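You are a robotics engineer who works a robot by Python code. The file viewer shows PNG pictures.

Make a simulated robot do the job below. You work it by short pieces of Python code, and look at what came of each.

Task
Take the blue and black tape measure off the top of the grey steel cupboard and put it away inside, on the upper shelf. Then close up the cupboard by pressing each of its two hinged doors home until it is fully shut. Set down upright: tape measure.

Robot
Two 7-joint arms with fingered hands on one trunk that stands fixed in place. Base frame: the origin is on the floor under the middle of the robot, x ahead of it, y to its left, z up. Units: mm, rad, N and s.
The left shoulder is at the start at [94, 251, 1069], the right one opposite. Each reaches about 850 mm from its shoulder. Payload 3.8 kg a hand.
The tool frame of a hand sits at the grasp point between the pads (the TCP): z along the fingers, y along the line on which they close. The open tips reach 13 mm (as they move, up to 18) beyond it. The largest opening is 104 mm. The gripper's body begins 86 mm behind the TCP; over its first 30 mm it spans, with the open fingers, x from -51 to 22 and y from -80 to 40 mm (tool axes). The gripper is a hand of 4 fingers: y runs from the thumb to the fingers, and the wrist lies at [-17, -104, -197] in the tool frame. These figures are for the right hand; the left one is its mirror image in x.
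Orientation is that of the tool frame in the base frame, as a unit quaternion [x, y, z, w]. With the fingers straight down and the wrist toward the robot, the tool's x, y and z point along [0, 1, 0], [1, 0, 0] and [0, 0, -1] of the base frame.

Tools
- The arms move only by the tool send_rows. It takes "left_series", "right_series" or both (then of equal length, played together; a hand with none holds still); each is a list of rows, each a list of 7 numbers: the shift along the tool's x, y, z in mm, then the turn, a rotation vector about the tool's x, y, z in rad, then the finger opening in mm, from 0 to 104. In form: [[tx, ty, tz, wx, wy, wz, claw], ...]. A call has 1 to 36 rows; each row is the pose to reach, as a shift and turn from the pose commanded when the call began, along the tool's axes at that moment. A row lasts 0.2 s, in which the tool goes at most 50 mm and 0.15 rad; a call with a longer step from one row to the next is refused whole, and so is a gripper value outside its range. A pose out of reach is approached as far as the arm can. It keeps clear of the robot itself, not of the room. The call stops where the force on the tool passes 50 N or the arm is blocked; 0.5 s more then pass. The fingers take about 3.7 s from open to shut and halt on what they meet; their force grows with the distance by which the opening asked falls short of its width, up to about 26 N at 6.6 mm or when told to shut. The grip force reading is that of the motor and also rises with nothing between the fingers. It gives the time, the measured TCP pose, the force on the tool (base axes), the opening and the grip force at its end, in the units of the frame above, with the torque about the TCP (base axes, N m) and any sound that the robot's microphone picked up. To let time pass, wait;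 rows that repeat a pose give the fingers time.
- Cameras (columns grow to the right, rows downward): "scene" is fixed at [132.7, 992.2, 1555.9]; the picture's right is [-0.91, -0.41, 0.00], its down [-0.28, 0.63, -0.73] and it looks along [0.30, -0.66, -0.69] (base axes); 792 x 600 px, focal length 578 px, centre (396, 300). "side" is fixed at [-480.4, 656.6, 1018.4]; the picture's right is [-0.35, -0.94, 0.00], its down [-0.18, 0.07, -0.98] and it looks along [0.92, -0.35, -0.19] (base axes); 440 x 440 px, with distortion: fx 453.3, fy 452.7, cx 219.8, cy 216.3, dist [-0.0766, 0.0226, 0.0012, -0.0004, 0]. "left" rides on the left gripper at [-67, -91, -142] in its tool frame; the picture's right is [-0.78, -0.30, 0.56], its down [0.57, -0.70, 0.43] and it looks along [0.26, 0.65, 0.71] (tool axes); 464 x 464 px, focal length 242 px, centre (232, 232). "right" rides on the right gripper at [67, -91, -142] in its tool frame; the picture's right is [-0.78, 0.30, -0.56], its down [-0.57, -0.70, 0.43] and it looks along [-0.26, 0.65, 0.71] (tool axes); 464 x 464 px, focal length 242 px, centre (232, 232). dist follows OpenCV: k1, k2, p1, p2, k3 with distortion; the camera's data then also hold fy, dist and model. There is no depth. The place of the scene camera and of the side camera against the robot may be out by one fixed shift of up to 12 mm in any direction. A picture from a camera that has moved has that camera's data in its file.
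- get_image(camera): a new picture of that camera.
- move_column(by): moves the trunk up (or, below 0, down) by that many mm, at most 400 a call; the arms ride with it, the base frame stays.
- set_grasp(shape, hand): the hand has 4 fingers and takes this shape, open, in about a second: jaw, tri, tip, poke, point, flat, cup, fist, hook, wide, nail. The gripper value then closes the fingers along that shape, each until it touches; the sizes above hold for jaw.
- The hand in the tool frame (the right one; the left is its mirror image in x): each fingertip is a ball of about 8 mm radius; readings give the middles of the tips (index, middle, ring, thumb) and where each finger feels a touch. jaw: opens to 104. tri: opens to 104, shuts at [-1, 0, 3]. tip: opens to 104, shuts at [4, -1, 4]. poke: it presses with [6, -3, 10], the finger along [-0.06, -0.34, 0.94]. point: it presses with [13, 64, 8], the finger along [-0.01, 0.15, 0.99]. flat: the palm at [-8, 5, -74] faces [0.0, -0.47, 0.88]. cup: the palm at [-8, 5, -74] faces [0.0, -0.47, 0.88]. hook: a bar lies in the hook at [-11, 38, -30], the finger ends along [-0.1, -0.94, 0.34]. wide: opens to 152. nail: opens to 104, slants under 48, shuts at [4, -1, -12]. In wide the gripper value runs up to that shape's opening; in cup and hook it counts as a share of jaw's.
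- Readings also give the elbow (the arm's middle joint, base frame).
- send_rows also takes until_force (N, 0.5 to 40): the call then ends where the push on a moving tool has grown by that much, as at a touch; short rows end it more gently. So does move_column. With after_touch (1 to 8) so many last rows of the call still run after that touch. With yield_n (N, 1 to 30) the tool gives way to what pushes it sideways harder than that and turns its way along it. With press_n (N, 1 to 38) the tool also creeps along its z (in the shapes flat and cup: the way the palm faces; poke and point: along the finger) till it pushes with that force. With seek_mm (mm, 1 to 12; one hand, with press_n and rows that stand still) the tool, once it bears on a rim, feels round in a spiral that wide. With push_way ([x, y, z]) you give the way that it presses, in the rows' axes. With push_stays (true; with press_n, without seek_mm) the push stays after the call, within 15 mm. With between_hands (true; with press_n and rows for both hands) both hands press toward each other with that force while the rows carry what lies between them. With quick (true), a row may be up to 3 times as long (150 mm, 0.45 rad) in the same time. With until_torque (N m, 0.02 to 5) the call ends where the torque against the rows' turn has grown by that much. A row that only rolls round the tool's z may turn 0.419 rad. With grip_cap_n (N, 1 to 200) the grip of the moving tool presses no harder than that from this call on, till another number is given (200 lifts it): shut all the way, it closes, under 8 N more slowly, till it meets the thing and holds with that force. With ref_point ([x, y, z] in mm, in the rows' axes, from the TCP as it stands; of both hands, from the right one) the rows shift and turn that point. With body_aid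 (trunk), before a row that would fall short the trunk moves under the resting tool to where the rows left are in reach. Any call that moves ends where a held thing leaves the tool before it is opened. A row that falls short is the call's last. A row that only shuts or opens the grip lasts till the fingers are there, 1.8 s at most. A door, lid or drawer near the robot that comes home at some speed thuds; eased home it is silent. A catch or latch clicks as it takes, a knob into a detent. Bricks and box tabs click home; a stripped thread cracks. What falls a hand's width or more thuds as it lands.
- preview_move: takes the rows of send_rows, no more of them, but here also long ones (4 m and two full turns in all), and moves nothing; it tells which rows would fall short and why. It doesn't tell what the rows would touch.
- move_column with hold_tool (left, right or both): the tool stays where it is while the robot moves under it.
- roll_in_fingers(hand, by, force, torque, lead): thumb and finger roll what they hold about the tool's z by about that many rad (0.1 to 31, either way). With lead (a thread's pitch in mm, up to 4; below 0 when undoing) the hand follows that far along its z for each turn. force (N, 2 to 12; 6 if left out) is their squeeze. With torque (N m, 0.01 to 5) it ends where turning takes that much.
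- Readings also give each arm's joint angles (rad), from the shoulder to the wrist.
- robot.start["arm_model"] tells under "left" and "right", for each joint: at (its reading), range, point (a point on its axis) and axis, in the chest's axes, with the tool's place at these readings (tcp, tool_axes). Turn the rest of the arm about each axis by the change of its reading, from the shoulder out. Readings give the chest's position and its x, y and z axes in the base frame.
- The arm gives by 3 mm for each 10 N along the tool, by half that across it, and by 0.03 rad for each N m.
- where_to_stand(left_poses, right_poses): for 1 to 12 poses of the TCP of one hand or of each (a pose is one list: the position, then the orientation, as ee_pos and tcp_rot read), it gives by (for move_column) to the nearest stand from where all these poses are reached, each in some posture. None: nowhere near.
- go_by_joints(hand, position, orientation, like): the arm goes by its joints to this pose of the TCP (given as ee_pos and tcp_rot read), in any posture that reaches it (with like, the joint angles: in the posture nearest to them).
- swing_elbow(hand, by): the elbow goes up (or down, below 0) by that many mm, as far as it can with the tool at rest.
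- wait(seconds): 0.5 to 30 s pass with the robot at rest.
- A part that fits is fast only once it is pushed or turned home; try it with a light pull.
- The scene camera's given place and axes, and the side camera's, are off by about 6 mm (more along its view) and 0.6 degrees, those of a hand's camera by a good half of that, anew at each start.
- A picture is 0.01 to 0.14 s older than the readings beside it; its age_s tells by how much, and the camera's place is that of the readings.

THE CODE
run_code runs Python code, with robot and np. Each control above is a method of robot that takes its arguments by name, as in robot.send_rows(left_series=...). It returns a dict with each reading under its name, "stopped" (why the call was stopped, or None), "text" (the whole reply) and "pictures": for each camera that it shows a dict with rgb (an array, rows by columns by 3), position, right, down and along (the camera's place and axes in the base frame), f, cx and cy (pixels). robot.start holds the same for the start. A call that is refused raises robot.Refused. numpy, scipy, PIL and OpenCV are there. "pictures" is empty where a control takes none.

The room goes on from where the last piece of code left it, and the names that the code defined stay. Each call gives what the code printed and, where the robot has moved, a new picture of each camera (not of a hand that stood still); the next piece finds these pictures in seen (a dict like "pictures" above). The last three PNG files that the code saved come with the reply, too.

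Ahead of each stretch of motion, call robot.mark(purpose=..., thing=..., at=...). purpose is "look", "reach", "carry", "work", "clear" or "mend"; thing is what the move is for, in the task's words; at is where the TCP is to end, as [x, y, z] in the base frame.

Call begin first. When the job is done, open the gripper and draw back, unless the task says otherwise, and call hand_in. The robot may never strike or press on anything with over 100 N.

Request:
begin()

```text
The code runs in /workdir/runs/start0.
time: 0.0
left_ee_pos: [340.5, 492.2, 1130.0]
left_tcp_rot: [0.707, 0.707, 0.0, 0.0]
left_wrist_force: [-1.1, 1.5, -0.3]
left_moment: [-0.02, -0.01, -0.01]
left_gripper_width: 103.6
left_grip_force: 0.1
left_shape: jaw
left_fingertips: [[-11.3, 59.1, 3.4], [11.5, 60.1, 4.0], [34.5, 60.1, 0.0], [0.5, -59.5, 1.2]]
left_joint angles: [0.094, 1.48, 1.215, 1.986, 1.7, -2.018, 0.367]
left_elbow: [104.1, 574.7, 1066.3]
right_ee_pos: [473.2, 70.2, 1171.5]
right_tcp_rot: [0.707, 0.708, -0.001, 0.0]
right_wrist_force: [-0.4, 0.1, -1.0]
right_moment: [-0.02, 0.0, -0.02]
right_gripper_width: 103.7
right_grip_force: 0.1
right_shape: jaw
right_fingertips: [[12.3, 59.2, 2.4], [-10.8, 60.3, 3.9], [-34.7, 58.1, -0.6], [-0.8, -59.5, 1.8]]
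right_joint angles: [2.372, 0.016, -1.272, 1.449, -1.656, 1.859, -1.726]
right_elbow: [356.6, -226.8, 1260.9]
trunk travel left (down, up): [-223.0, 533.0]
chest position: [78.8, 1.8, 1072.0]
chest axes: [[0.9793, 0.0, -0.2022], [-0.0004, 1.0, -0.0018], [0.2022, 0.0018, 0.9793]]
at 0 s; pictures: scene, right, left, side
```

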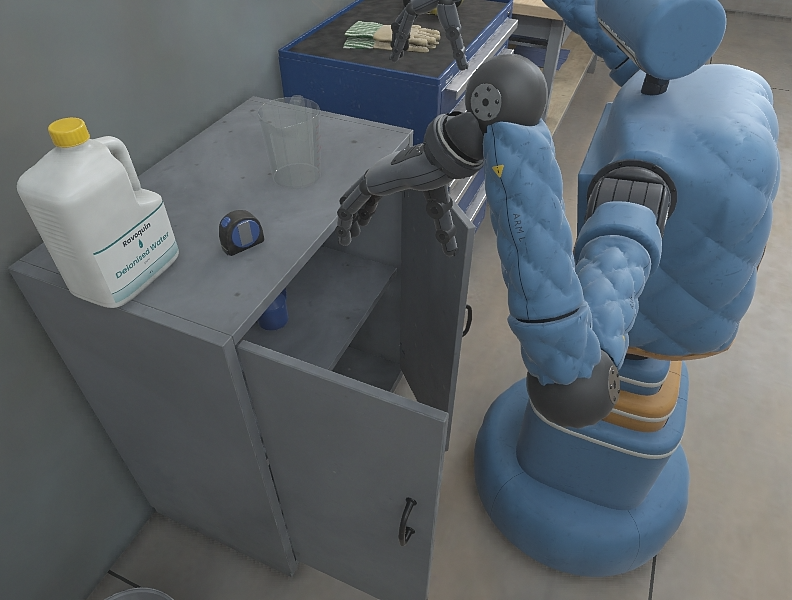

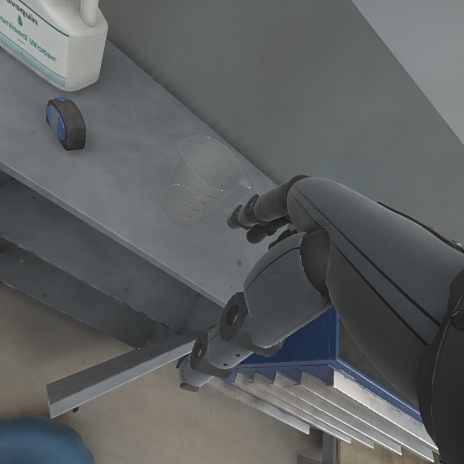

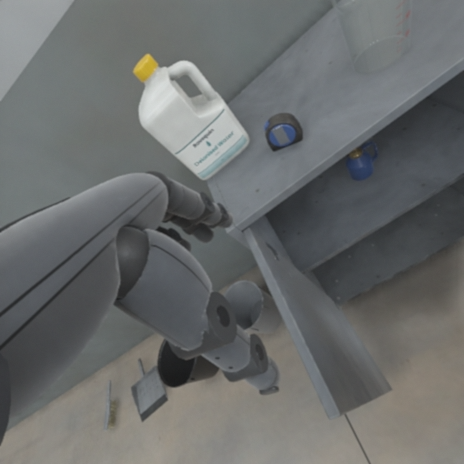

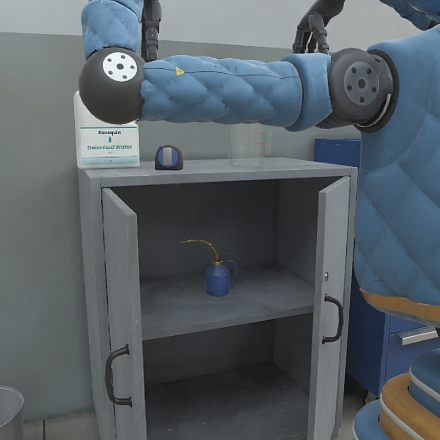

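```python
import numpy as np, cv2
from PIL import Image
S=robot.start
print(S.keys())
P0=S['pictures']
for k,v in P0.items():
    print(k,{a:(b if a!='rgb' else b.shape) for a,b in v.items()})
def up(pic,name,box=None,s=3):
    im=Image.fromarray(pic['rgb'].astype(np.uint8))
    if box is None: box=(0,0,im.width,im.height)
    im=im.crop(box)
    im=im.resize((int(im.width*s),int(im.height*s)),Image.LANCZOS)
    im.save(name)
up(P0['scene'],'scene.png',s=2)
up(P0['side'],'side.png',s=3)
up(P0['left'],'left.png',s=3)
print(S['arm_model'])
```

```text
dict_keys(['stopped', 'text', 'time', 'left_ee_pos', 'left_tcp_rot', 'left_wrist_force', 'left_moment', 'left_gripper_width', 'left_grip_force', 'left_shape', 'left_fingertips', 'left_joint angles', 'left_elbow', 'right_ee_pos', 'right_tcp_rot', 'right_wrist_force', 'right_moment', 'right_gripper_width', 'right_grip_force', 'right_shape', 'right_fingertips', 'right_joint angles', 'right_elbow', 'trunk travel left (down, up)', 'chest position', 'chest axes', 'pictures', 'arm_model'])
scene {'position': array([ 132.7,  992.2, 1555.9]), 'right': array([-0.9109, -0.4126,  0.    ]), 'down': array([-0.2838,  0.6266, -0.7258]), 'along': array([ 0.2995, -0.6612, -0.6879]), 'f': 577.8, 'cx': 396.0, 'cy': 300.0, 'age_s': 0.075, 'rgb': (600, 792, 3)}
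right {'position': array([ 385.6,  136.7, 1312.8]), 'right': array([ 0.2961, -0.7772,  0.5551]), 'down': array([-0.7032, -0.5708, -0.4239]), 'along': array([ 0.6463, -0.2649, -0.7157]), 'f': 241.6, 'cx': 232.0, 'cy': 232.0, 'age_s': 0.068, 'rgb': (464, 464, 3)}
left {'position': array([ 249.6,  424.2, 1272.1]), 'right': array([-0.296 , -0.7762, -0.5567]), 'down': array([-0.7023,  0.5719, -0.4239]), 'along': array([ 0.6475,  0.2654, -0.7143]), 'f': 241.6, 'cx': 232.0, 'cy': 232.0, 'age_s': 0.087, 'rgb': (464, 464, 3)}
side {'position': array([-480.4,  656.6, 1018.4]), 'right': array([-0.3521, -0.936 ,  0.    ]), 'down': array([-0.1801,  0.0678, -0.9813]), 'along': array([ 0.9185, -0.3455, -0.1925]), 'f': 453.3, 'cx': 219.8, 'cy': 216.3, 'fy': 452.7, 'dist': array([-0.0766,  0.0226,  0.0012, -0.0004,  0.    ]), 'model': 'radial', 'age_s': 0.089, 'rgb': (440, 440, 3)}
{'left': {'at': [0.0946, 1.48021, 1.2151, 1.98531, 1.70065, -2.01725, 0.366], 'range': [[-1.15192, 2.96706], [-0.40143, 2.56563], [-2.56563, 2.56563], [0.03491, 2.51327], [-2.86234, 2.86234], [-2.00713, 2.00713], [-3.00197, 3.00197]], 'point': [[16.2, 179.7, 0.7], [16.2, 248.7, 0.8], [17.0, 345.1, -7.7], [26.5, 572.3, 0.8], [51.6, 569.3, 97.3], [98.2, 503.5, 282.9], [139.6, 503.7, 246.7]], 'axis': [[0.0004, -1.0, -0.0018], [0.9952, 0.0002, 0.0978], [-0.0085, -0.9961, 0.0883], [0.9669, -0.0307, -0.2534], [-0.2301, 0.3251, -0.9173], [-0.2348, -0.9333, -0.2718], [-0.7525, -0.0026, 0.6586]], 'slides': [False, False, False, False, False, False, False], 'tcp': [240.7, 487.3, 111.8], 'tool_axes': [[-0.001, 1.0, 0.0027], [0.9789, 0.0005, 0.2046], [0.2046, 0.0028, -0.9788]]}, 'right': {'at': [2.37173, 0.01536, -1.27252, 1.4495, -1.65649, 1.85912, -1.72683], 'range': [[-1.15192, 2.96706], [-0.40143, 2.56563], [-2.56563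, 2.56563], [0.03491, 2.51327], [-2.86234, 2.86234], [-2.00713, 2.00713], [-3.00197, 3.00197]], 'point': [[16.3, -183.6, 0.1], [16.4, -252.6, -0.1], [83.4, -254.2, 69.6], [234.0, -229.6, 238.5], [244.0, -143.4, 287.6], [220.4, 48.1, 348.7], [261.8, 48.2, 312.4]], 'axis': [[0.0004, -1.0, -0.0018], [0.7203, 0.0015, -0.6937], [0.6936, -0.0164, 0.7202], [-0.6915, -0.2953, 0.6592], [-0.1164, 0.9463, 0.3017], [-0.6511, 0.1567, -0.7426], [0.7521, 0.0021, -0.659]], 'slides': [False, False, False, False, False, False, False], 'tcp': [362.8, 65.4, 177.6], 'tool_axes': [[-0.0008, 1.0, 0.0024], [0.979, 0.0003, 0.2041], [0.2041, 0.0025, -0.979]]}}
at 0 s; pictures: scene.png, side.png, left.png
```

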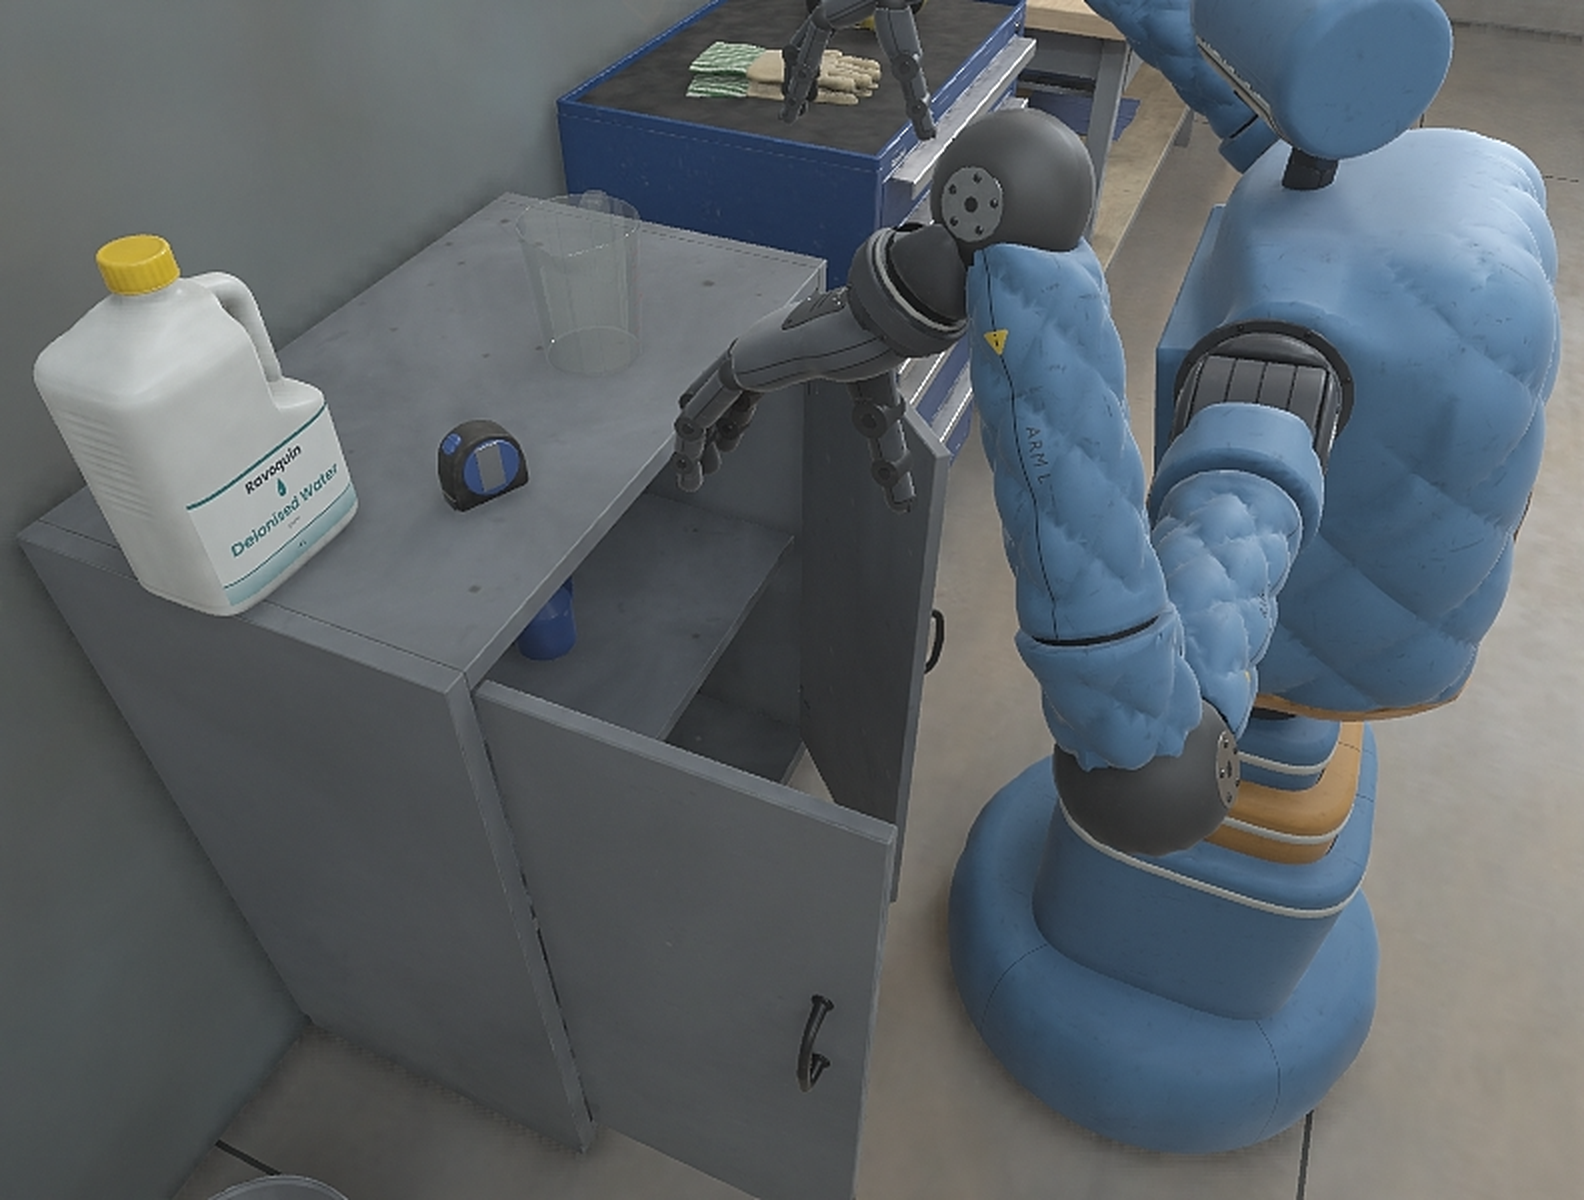

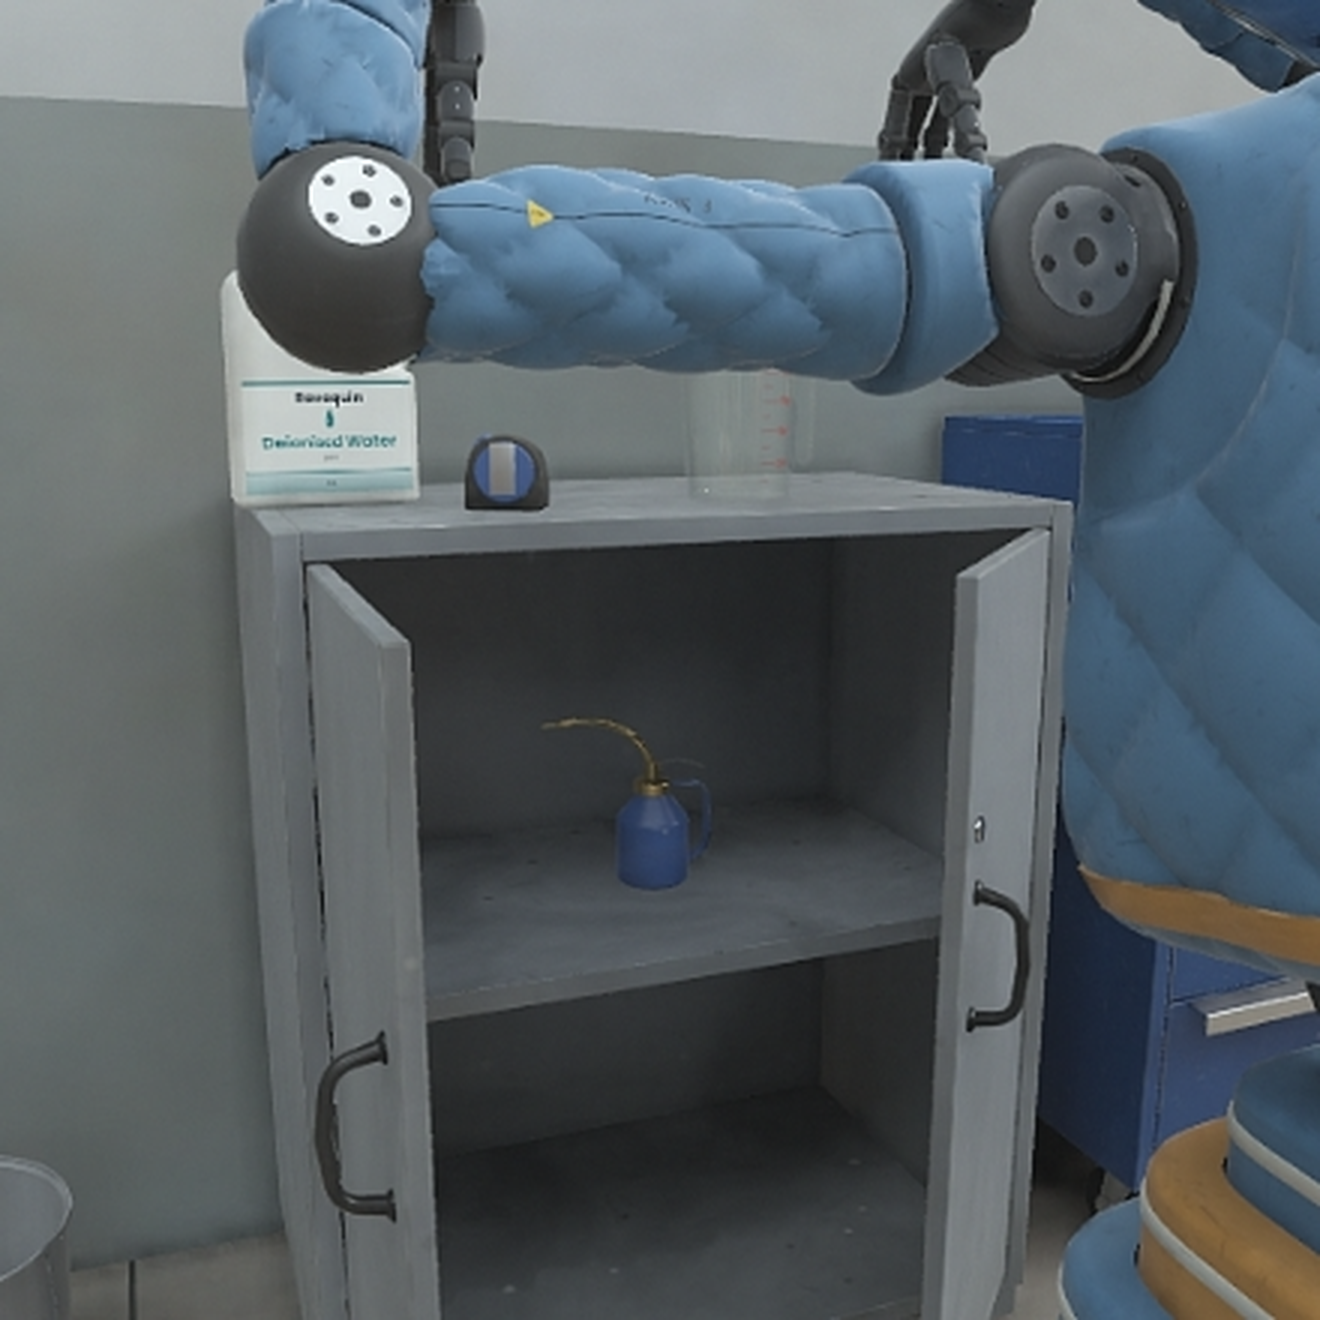

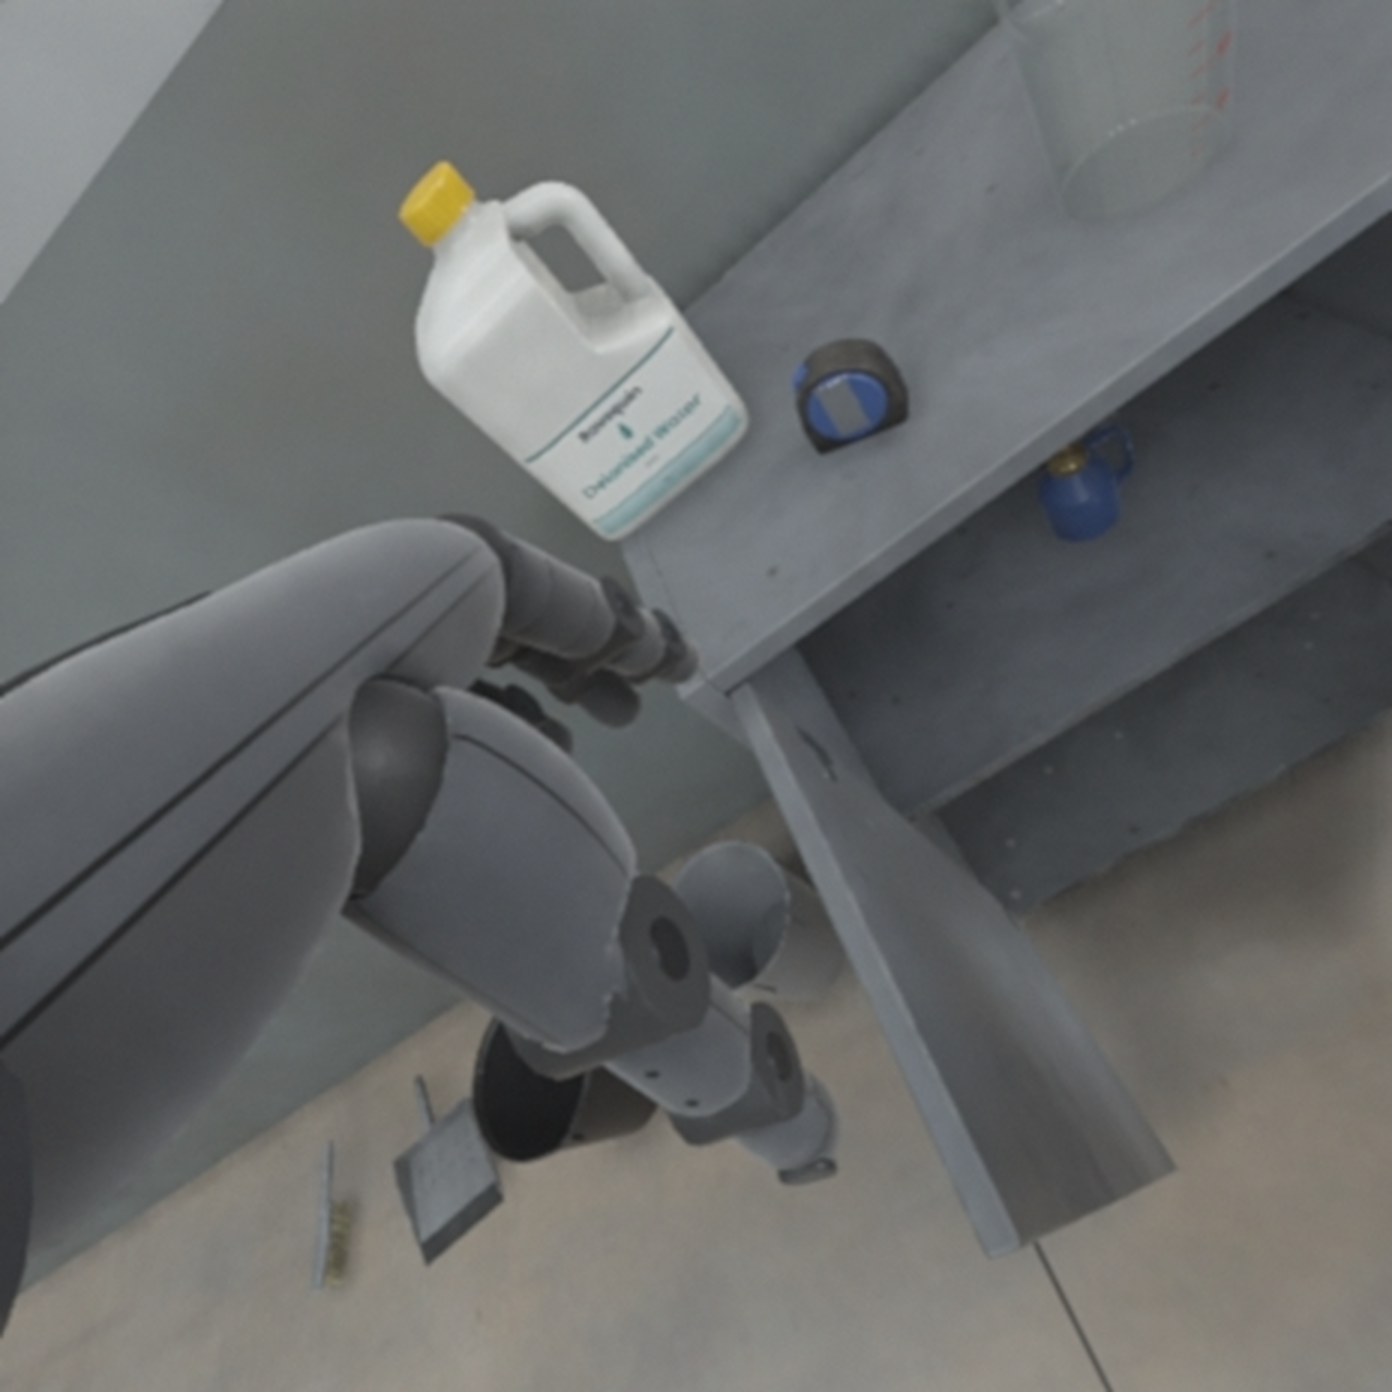

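```python
def ray(pic,u,v):
    f=pic['f']; fy=pic.get('fy',f)
    if 'dist' in pic:
        K=np.array([[f,0,pic['cx']],[0,fy,pic['cy']],[0,0,1.]])
        x,y=cv2.undistortPoints(np.array([[[u,v]]],float),K,np.array(pic['dist'],float))[0,0]
    else:
        x,y=(u-pic['cx'])/f,(v-pic['cy'])/fy
    d=np.array(pic['right'])*x+np.array(pic['down'])*y+np.array(pic['along'])
    return np.array(pic['position'],float),d/np.linalg.norm(d)
def proj(pic,p):
    q=np.array(p,float)-pic['position']
    x,y,z=q@pic['right'],q@pic['down'],q@pic['along']
    x/=z;y/=z
    f=pic['f']; fy=pic.get('fy',f)
    if 'dist' in pic:
        k1,k2,p1,p2,k3=pic['dist']; r2=x*x+y*y; k=1+k1*r2+k2*r2*r2+k3*r2**3
        x,y=x*k+2*p1*x*y+p2*(r2+2*x*x),y*k+p1*(r2+2*y*y)+2*p2*x*y
    return np.array([pic['cx']+f*x,pic['cy']+fy*y])
def tri(obs):
    A=np.zeros((3,3));b=np.zeros(3)
    for pic,u,v in obs:
        o,d=ray(pic,u,v); M=np.eye(3)-np.outer(d,d);A+=M;b+=M@o
    p=np.linalg.solve(A,b)
    return p,[np.round(proj(pic,p)-[u,v],1).tolist() for pic,u,v in obs]
def onz(pic,u,v,z):
    o,d=ray(pic,u,v);return o+d*(z-o[2])/d[2]
from PIL import ImageDraw
def zoom(pic,box,s,step=10,marks=(),gain=1.0):
    im=Image.fromarray(np.clip(pic['rgb'].astype(float)*gain,0,255).astype(np.uint8)).crop(box)
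    im=im.resize((int(im.width*s),int(im.height*s)),Image.BICUBIC)
    d=ImageDraw.Draw(im)
    for x in range((box[0]//step+1)*step,box[2],step):
        X=(x-box[0])*s; d.line([(X,0),(X,8)],fill='yellow'); d.text((X+2,8),str(x),fill='yellow')
    for y in range((box[1]//step+1)*step,box[3],step):
        Y=(y-box[1])*s; d.line([(0,Y),(8,Y)],fill='yellow'); d.text((10,Y-4),str(y),fill='yellow')
    for m in marks:
        X,Y=(np.array(m)-box[:2])*s
        d.line([(X-5,Y),(X+5,Y)],fill='red');d.line([(X,Y-5),(X,Y+5)],fill='red')
    return im
def sheet(ims,name):
    W=sum(i.width for i in ims);H=max(i.height for i in ims)
    o=Image.new('RGB',(W,H));x=0
    for i in ims:o.paste(i,(x,0));x+=i.width
    o.save(name)
sheet([zoom(P0['scene'],(205,195,280,270),10,gain=1.5),zoom(P0['side'],(140,130,200,190),12,gain=1.5)],'a.png')
sheet([zoom(P0['left'],(250,100,320,170),10,gain=1.5),zoom(P0['right'],(30,85,105,160),10,gain=1.5)],'b.png')
up(P0['right'],'right.png',s=3)
```

```text
at 0 s; pictures: a.png, b.png, right.png
```

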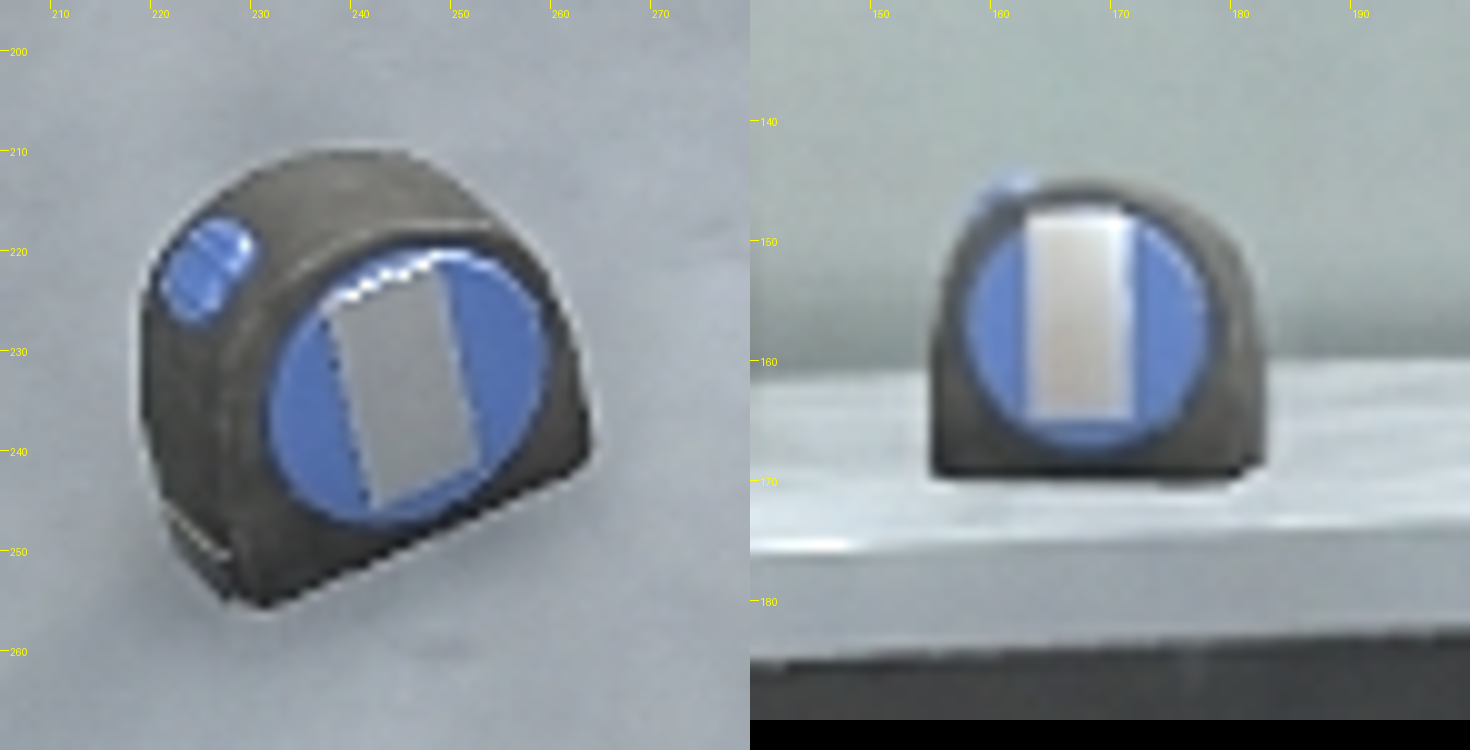

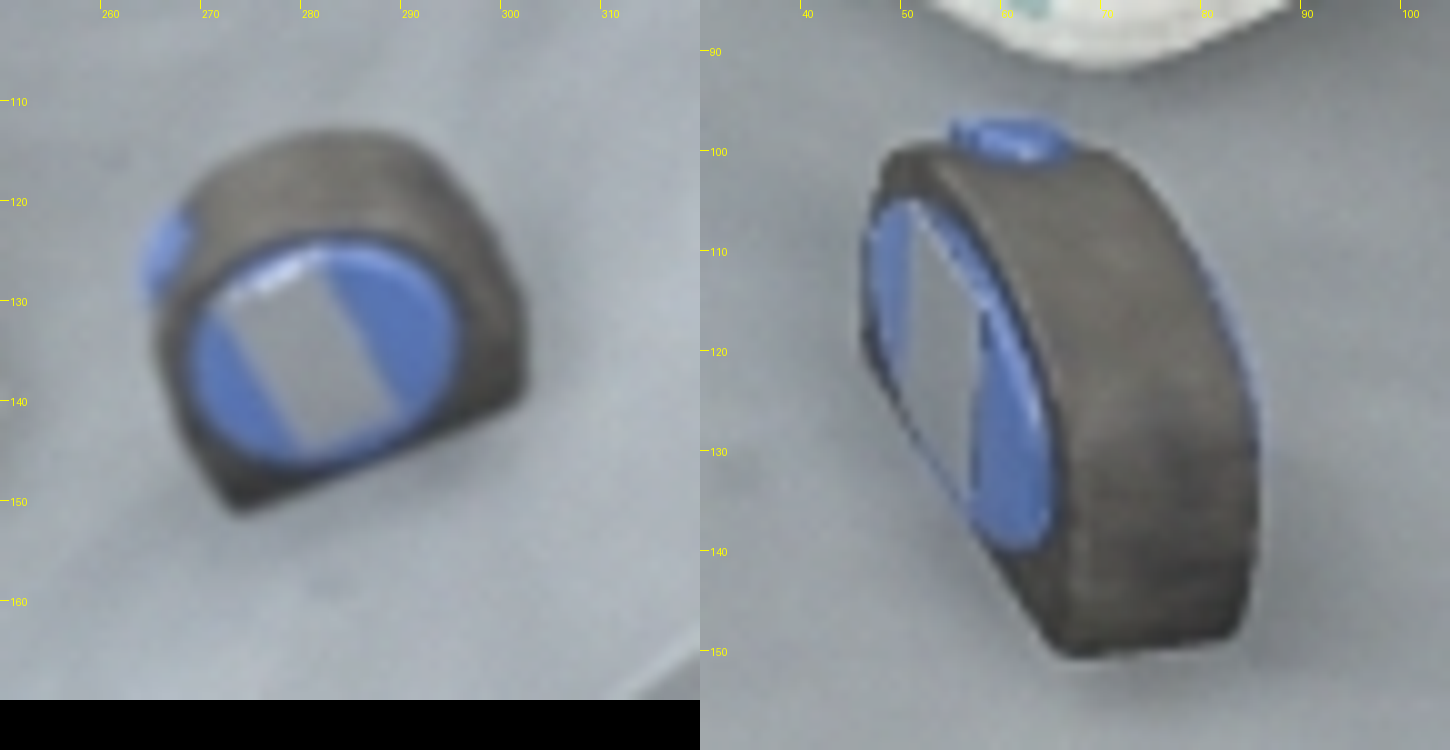

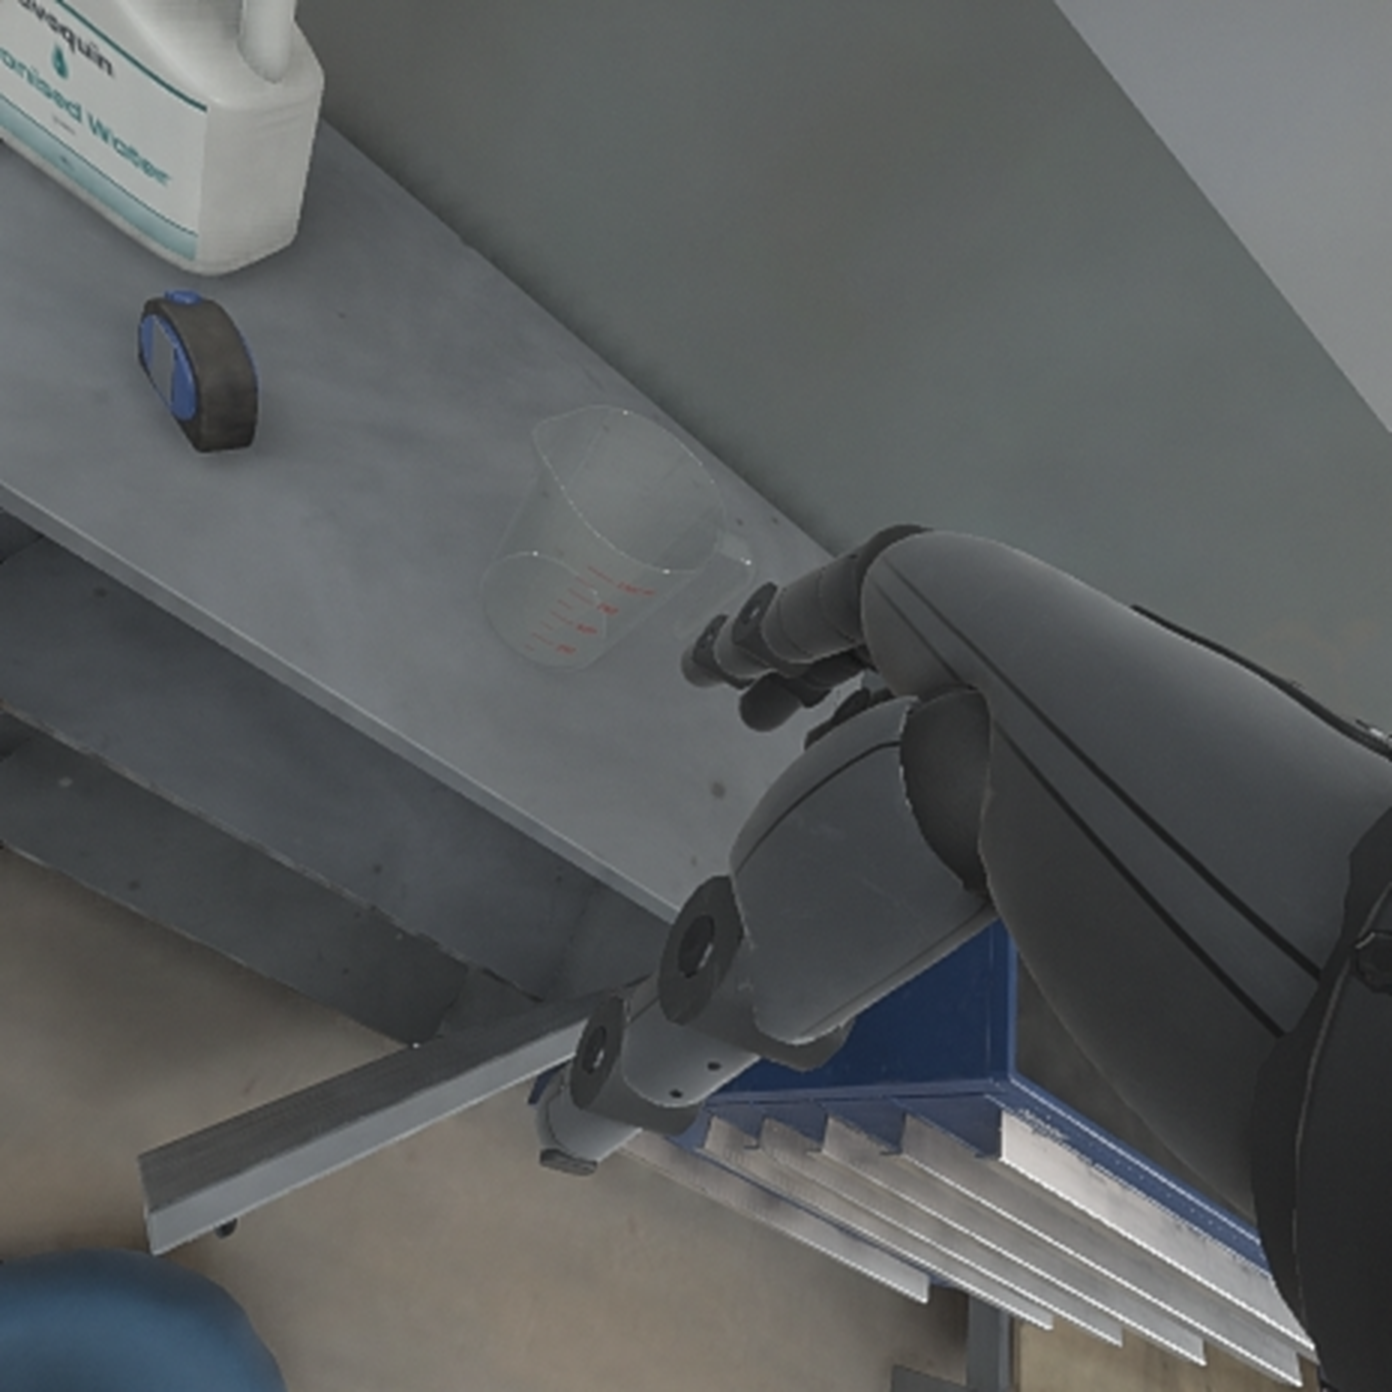

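```python
sc,sd,lf,rt=P0['scene'],P0['side'],P0['left'],P0['right']
F={
'clipTL':[(sc,237.7,225.2),(sd,163,147.5),(lf,271.5,130),(rt,51.3,105.5)],
'clipTR':[(sc,248.7,221),(sd,171.6,147.5),(lf,281.5,125.5),(rt,58,115.5)],
'clipBL':[(sc,242.4,246.1),(sd,163,164.8),(lf,280.3,145.7),(rt,50.5,126)],
'clipBR':[(sc,253.1,241.5),(sd,171.8,164.8),(lf,290,141.2),(rt,56.8,135.5)],
'button':[(sc,225.5,221.5),(sd,160.3,146),(lf,266.3,125),(rt,61,98.7)],
'botL':[(sc,231.5,256),(sd,155.3,169.7),(lf,273.5,151.8)],
'botR':[(sc,264,241.5),(sd,180,170.3),(lf,302,140),(rt,66,150.7)],
'topFL':[(sc,446/2,692/2),(sd,272/3,537/3),(lf,680/3,688/3)],
'topFR':[(sc,826/2,260/2),(sd,1072/3,503/3)],
'topBR':[(sc,507/2,193/2),(sd,850/3,472/3)],
'LdoorTipOut':[(sc,888/2,842/2),(sd,383/3,643/3),(lf,990/3,1257/3)],
'LdoorTipIn':[(sc,897/2,827/2),(sd,410/3,641/3),(lf,1022/3,1245/3)],
'LdoorHingeOut':[(sc,476/2,693/2),(sd,307/3,566/3),(lf,727/3,695/3)],
'LdoorHingeIn':[(sc,486/2,680/2),(sd,327/3,564/3),(lf,748/3,683/3)],
'RdoorTipIn':[(sc,937/2,458/2),(sd,957/3,574/3),(rt,148/3,1216/3)],
'RdoorTipOut':[(sc,951/2,456/2),(sd,974/3,577/3),(rt,156/3,1254/3)],
'oilbase':[(sc,547/2,640/2),(sd,652/3,878/3),(lf,1085/3,515/3)],
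}
T={}
for k,o in F.items():
    p,e=tri(o);T[k]=p;print(k,p.round(1),e)
```

```text
clipTL [697.8 374.  965.9] [[5.8, 4.6], [-0.3, 0.6], [-2.1, -2.1], [3.1, -3.3]]
clipTR [688.1 354.7 965.9] [[6.1, 4.1], [-0.8, 0.6], [-2.3, -2.2], [3.5, -2.5]]
clipBL [697.5 374.8 920.8] [[5.7, 4.8], [-0.2, 0.5], [-1.9, -2.4], [2.6, -3.0]]
clipBR [687.9 354.9 921.1] [[6.0, 4.2], [-0.8, 0.4], [-2.1, -2.2], [3.2, -2.4]]
button [720.7 375.8 968.3] [[6.0, 4.4], [-0.3, 0.9], [-2.4, -2.0], [3.1, -3.3]]
botL [717.7 391.1 906.4] [[3.1, 3.6], [-0.1, 0.5], [-2.0, -3.6]]
botR [682.6 333.3 907. ] [[5.6, 4.5], [-0.5, 0.1], [-1.9, -2.0], [3.1, -2.4]]
topFL [606.7 569.7 903. ] [[2.1, 3.5], [-0.1, -0.5], [-0.6, -2.4]]
topFR [ 623.5 -191.9  902.8] [[0.4, -0.6], [-0.4, 0.4]]
topBR [1074.9 -188.2  904.6] [[0.5, -0.9], [-0.5, 0.5]]
LdoorTipOut [253.9 542.8 882.6] [[6.4, 4.2], [-0.7, -2.1], [-2.5, -9.3]]
LdoorTipIn [253.1 528.1 882.5] [[6.1, 3.9], [-0.7, -1.9], [-2.7, -8.9]]
LdoorHingeOut [598.4 546.1 879.7] [[3.7, 4.3], [-0.6, -0.3], [-1.1, -3.7]]
LdoorHingeIn [599.1 529.9 878.8] [[4.6, 4.0], [-0.3, 0.3], [-2.2, -3.9]]
RdoorTipIn [368.6 108.2 884. ] [[5.0, 2.1], [-2.0, -1.4], [6.7, -6.1]]
RdoorTipOut [358.7  98.1 882.7] [[4.5, 2.1], [-1.3, -1.4], [5.9, -6.6]]
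oilbase [843.3 167.  484.1] [[4.0, 2.9], [0.1, 0.4], [-2.5, -2.9]]
at 0 s; pictures: none, as the robot has not moved
```

```python
def grid(ims,name,n=3):
    w=max(i.width for i in ims);h=max(i.height for i in ims)
    o=Image.new('RGB',(w*n,h*((len(ims)+n-1)//n)))
    for k,i in enumerate(ims):o.paste(i,((k%n)*w,(k//n)*h))
    o.save(name)
def zc(pic,u,v,r=25,s=10,**k):
    u=int(u);v=int(v)
    return zoom(pic,(u-r,v-r,u+r,v+r),s,**k)
from scipy.spatial.transform import Rotation as Rot
def tips(r,h):
    R=Rot.from_quat(r[h+'_tcp_rot']).as_matrix()
    return np.array(r[h+'_ee_pos'])+np.array(r[h+'_fingertips'])@R.T
mk=[proj(sc,p) for h in('left','right') for p in tips(S,h)]
print(np.round(mk,1))
grid([zc(sc,233,342,gain=1.6),zc(sc,440,418,gain=1.6),zc(sc,465,225,gain=1.6),zc(sc,405,135,gain=1.6),zc(sc,255,100,gain=1.6),zc(sc,25,268,gain=1.6),
 zc(sc,348,230,gain=1.8,marks=mk),zc(sc,448,243,gain=1.8,marks=mk),zc(sc,430,55,r=50,s=5,gain=1.8,marks=mk)],'a.png')
grid([zc(sd,100,183,gain=1.4),zc(sd,130,212,gain=1.4),zc(sd,338,180,gain=1.4),zc(sd,285,165,gain=1.4),zc(sd,150,335,gain=1.8),zc(sd,305,305,gain=1.8),zc(sd,120,375,r=35,s=7,gain=1.4),zc(sd,330,310,r=45,s=5.5,gain=1.4),zc(sd,210,268,r=35,s=7,gain=2)],'b.png')
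grid([zc(lf,238,230,gain=1.6),zc(lf,338,412,gain=1.6),zc(lf,385,390,gain=1.6),zc(lf,310,275,gain=2),zc(lf,362,165,gain=2),zc(rt,58,400,gain=1.8),zc(sc,395,275,gain=2.2),zc(sc,292,565,gain=2),zc(sc,408,520,r=30,s=8,gain=2)],'c.png')
```

```text
[[370.  231.5]
 [360.9 242. ]
 [351.9 250.3]
 [457.4 261. ]
 [402.6  64.4]
 [407.4  60.4]
 [414.   53.2]
 [471.1  72.6]]
at 0 s; pictures: a.png, b.png, c.png
```

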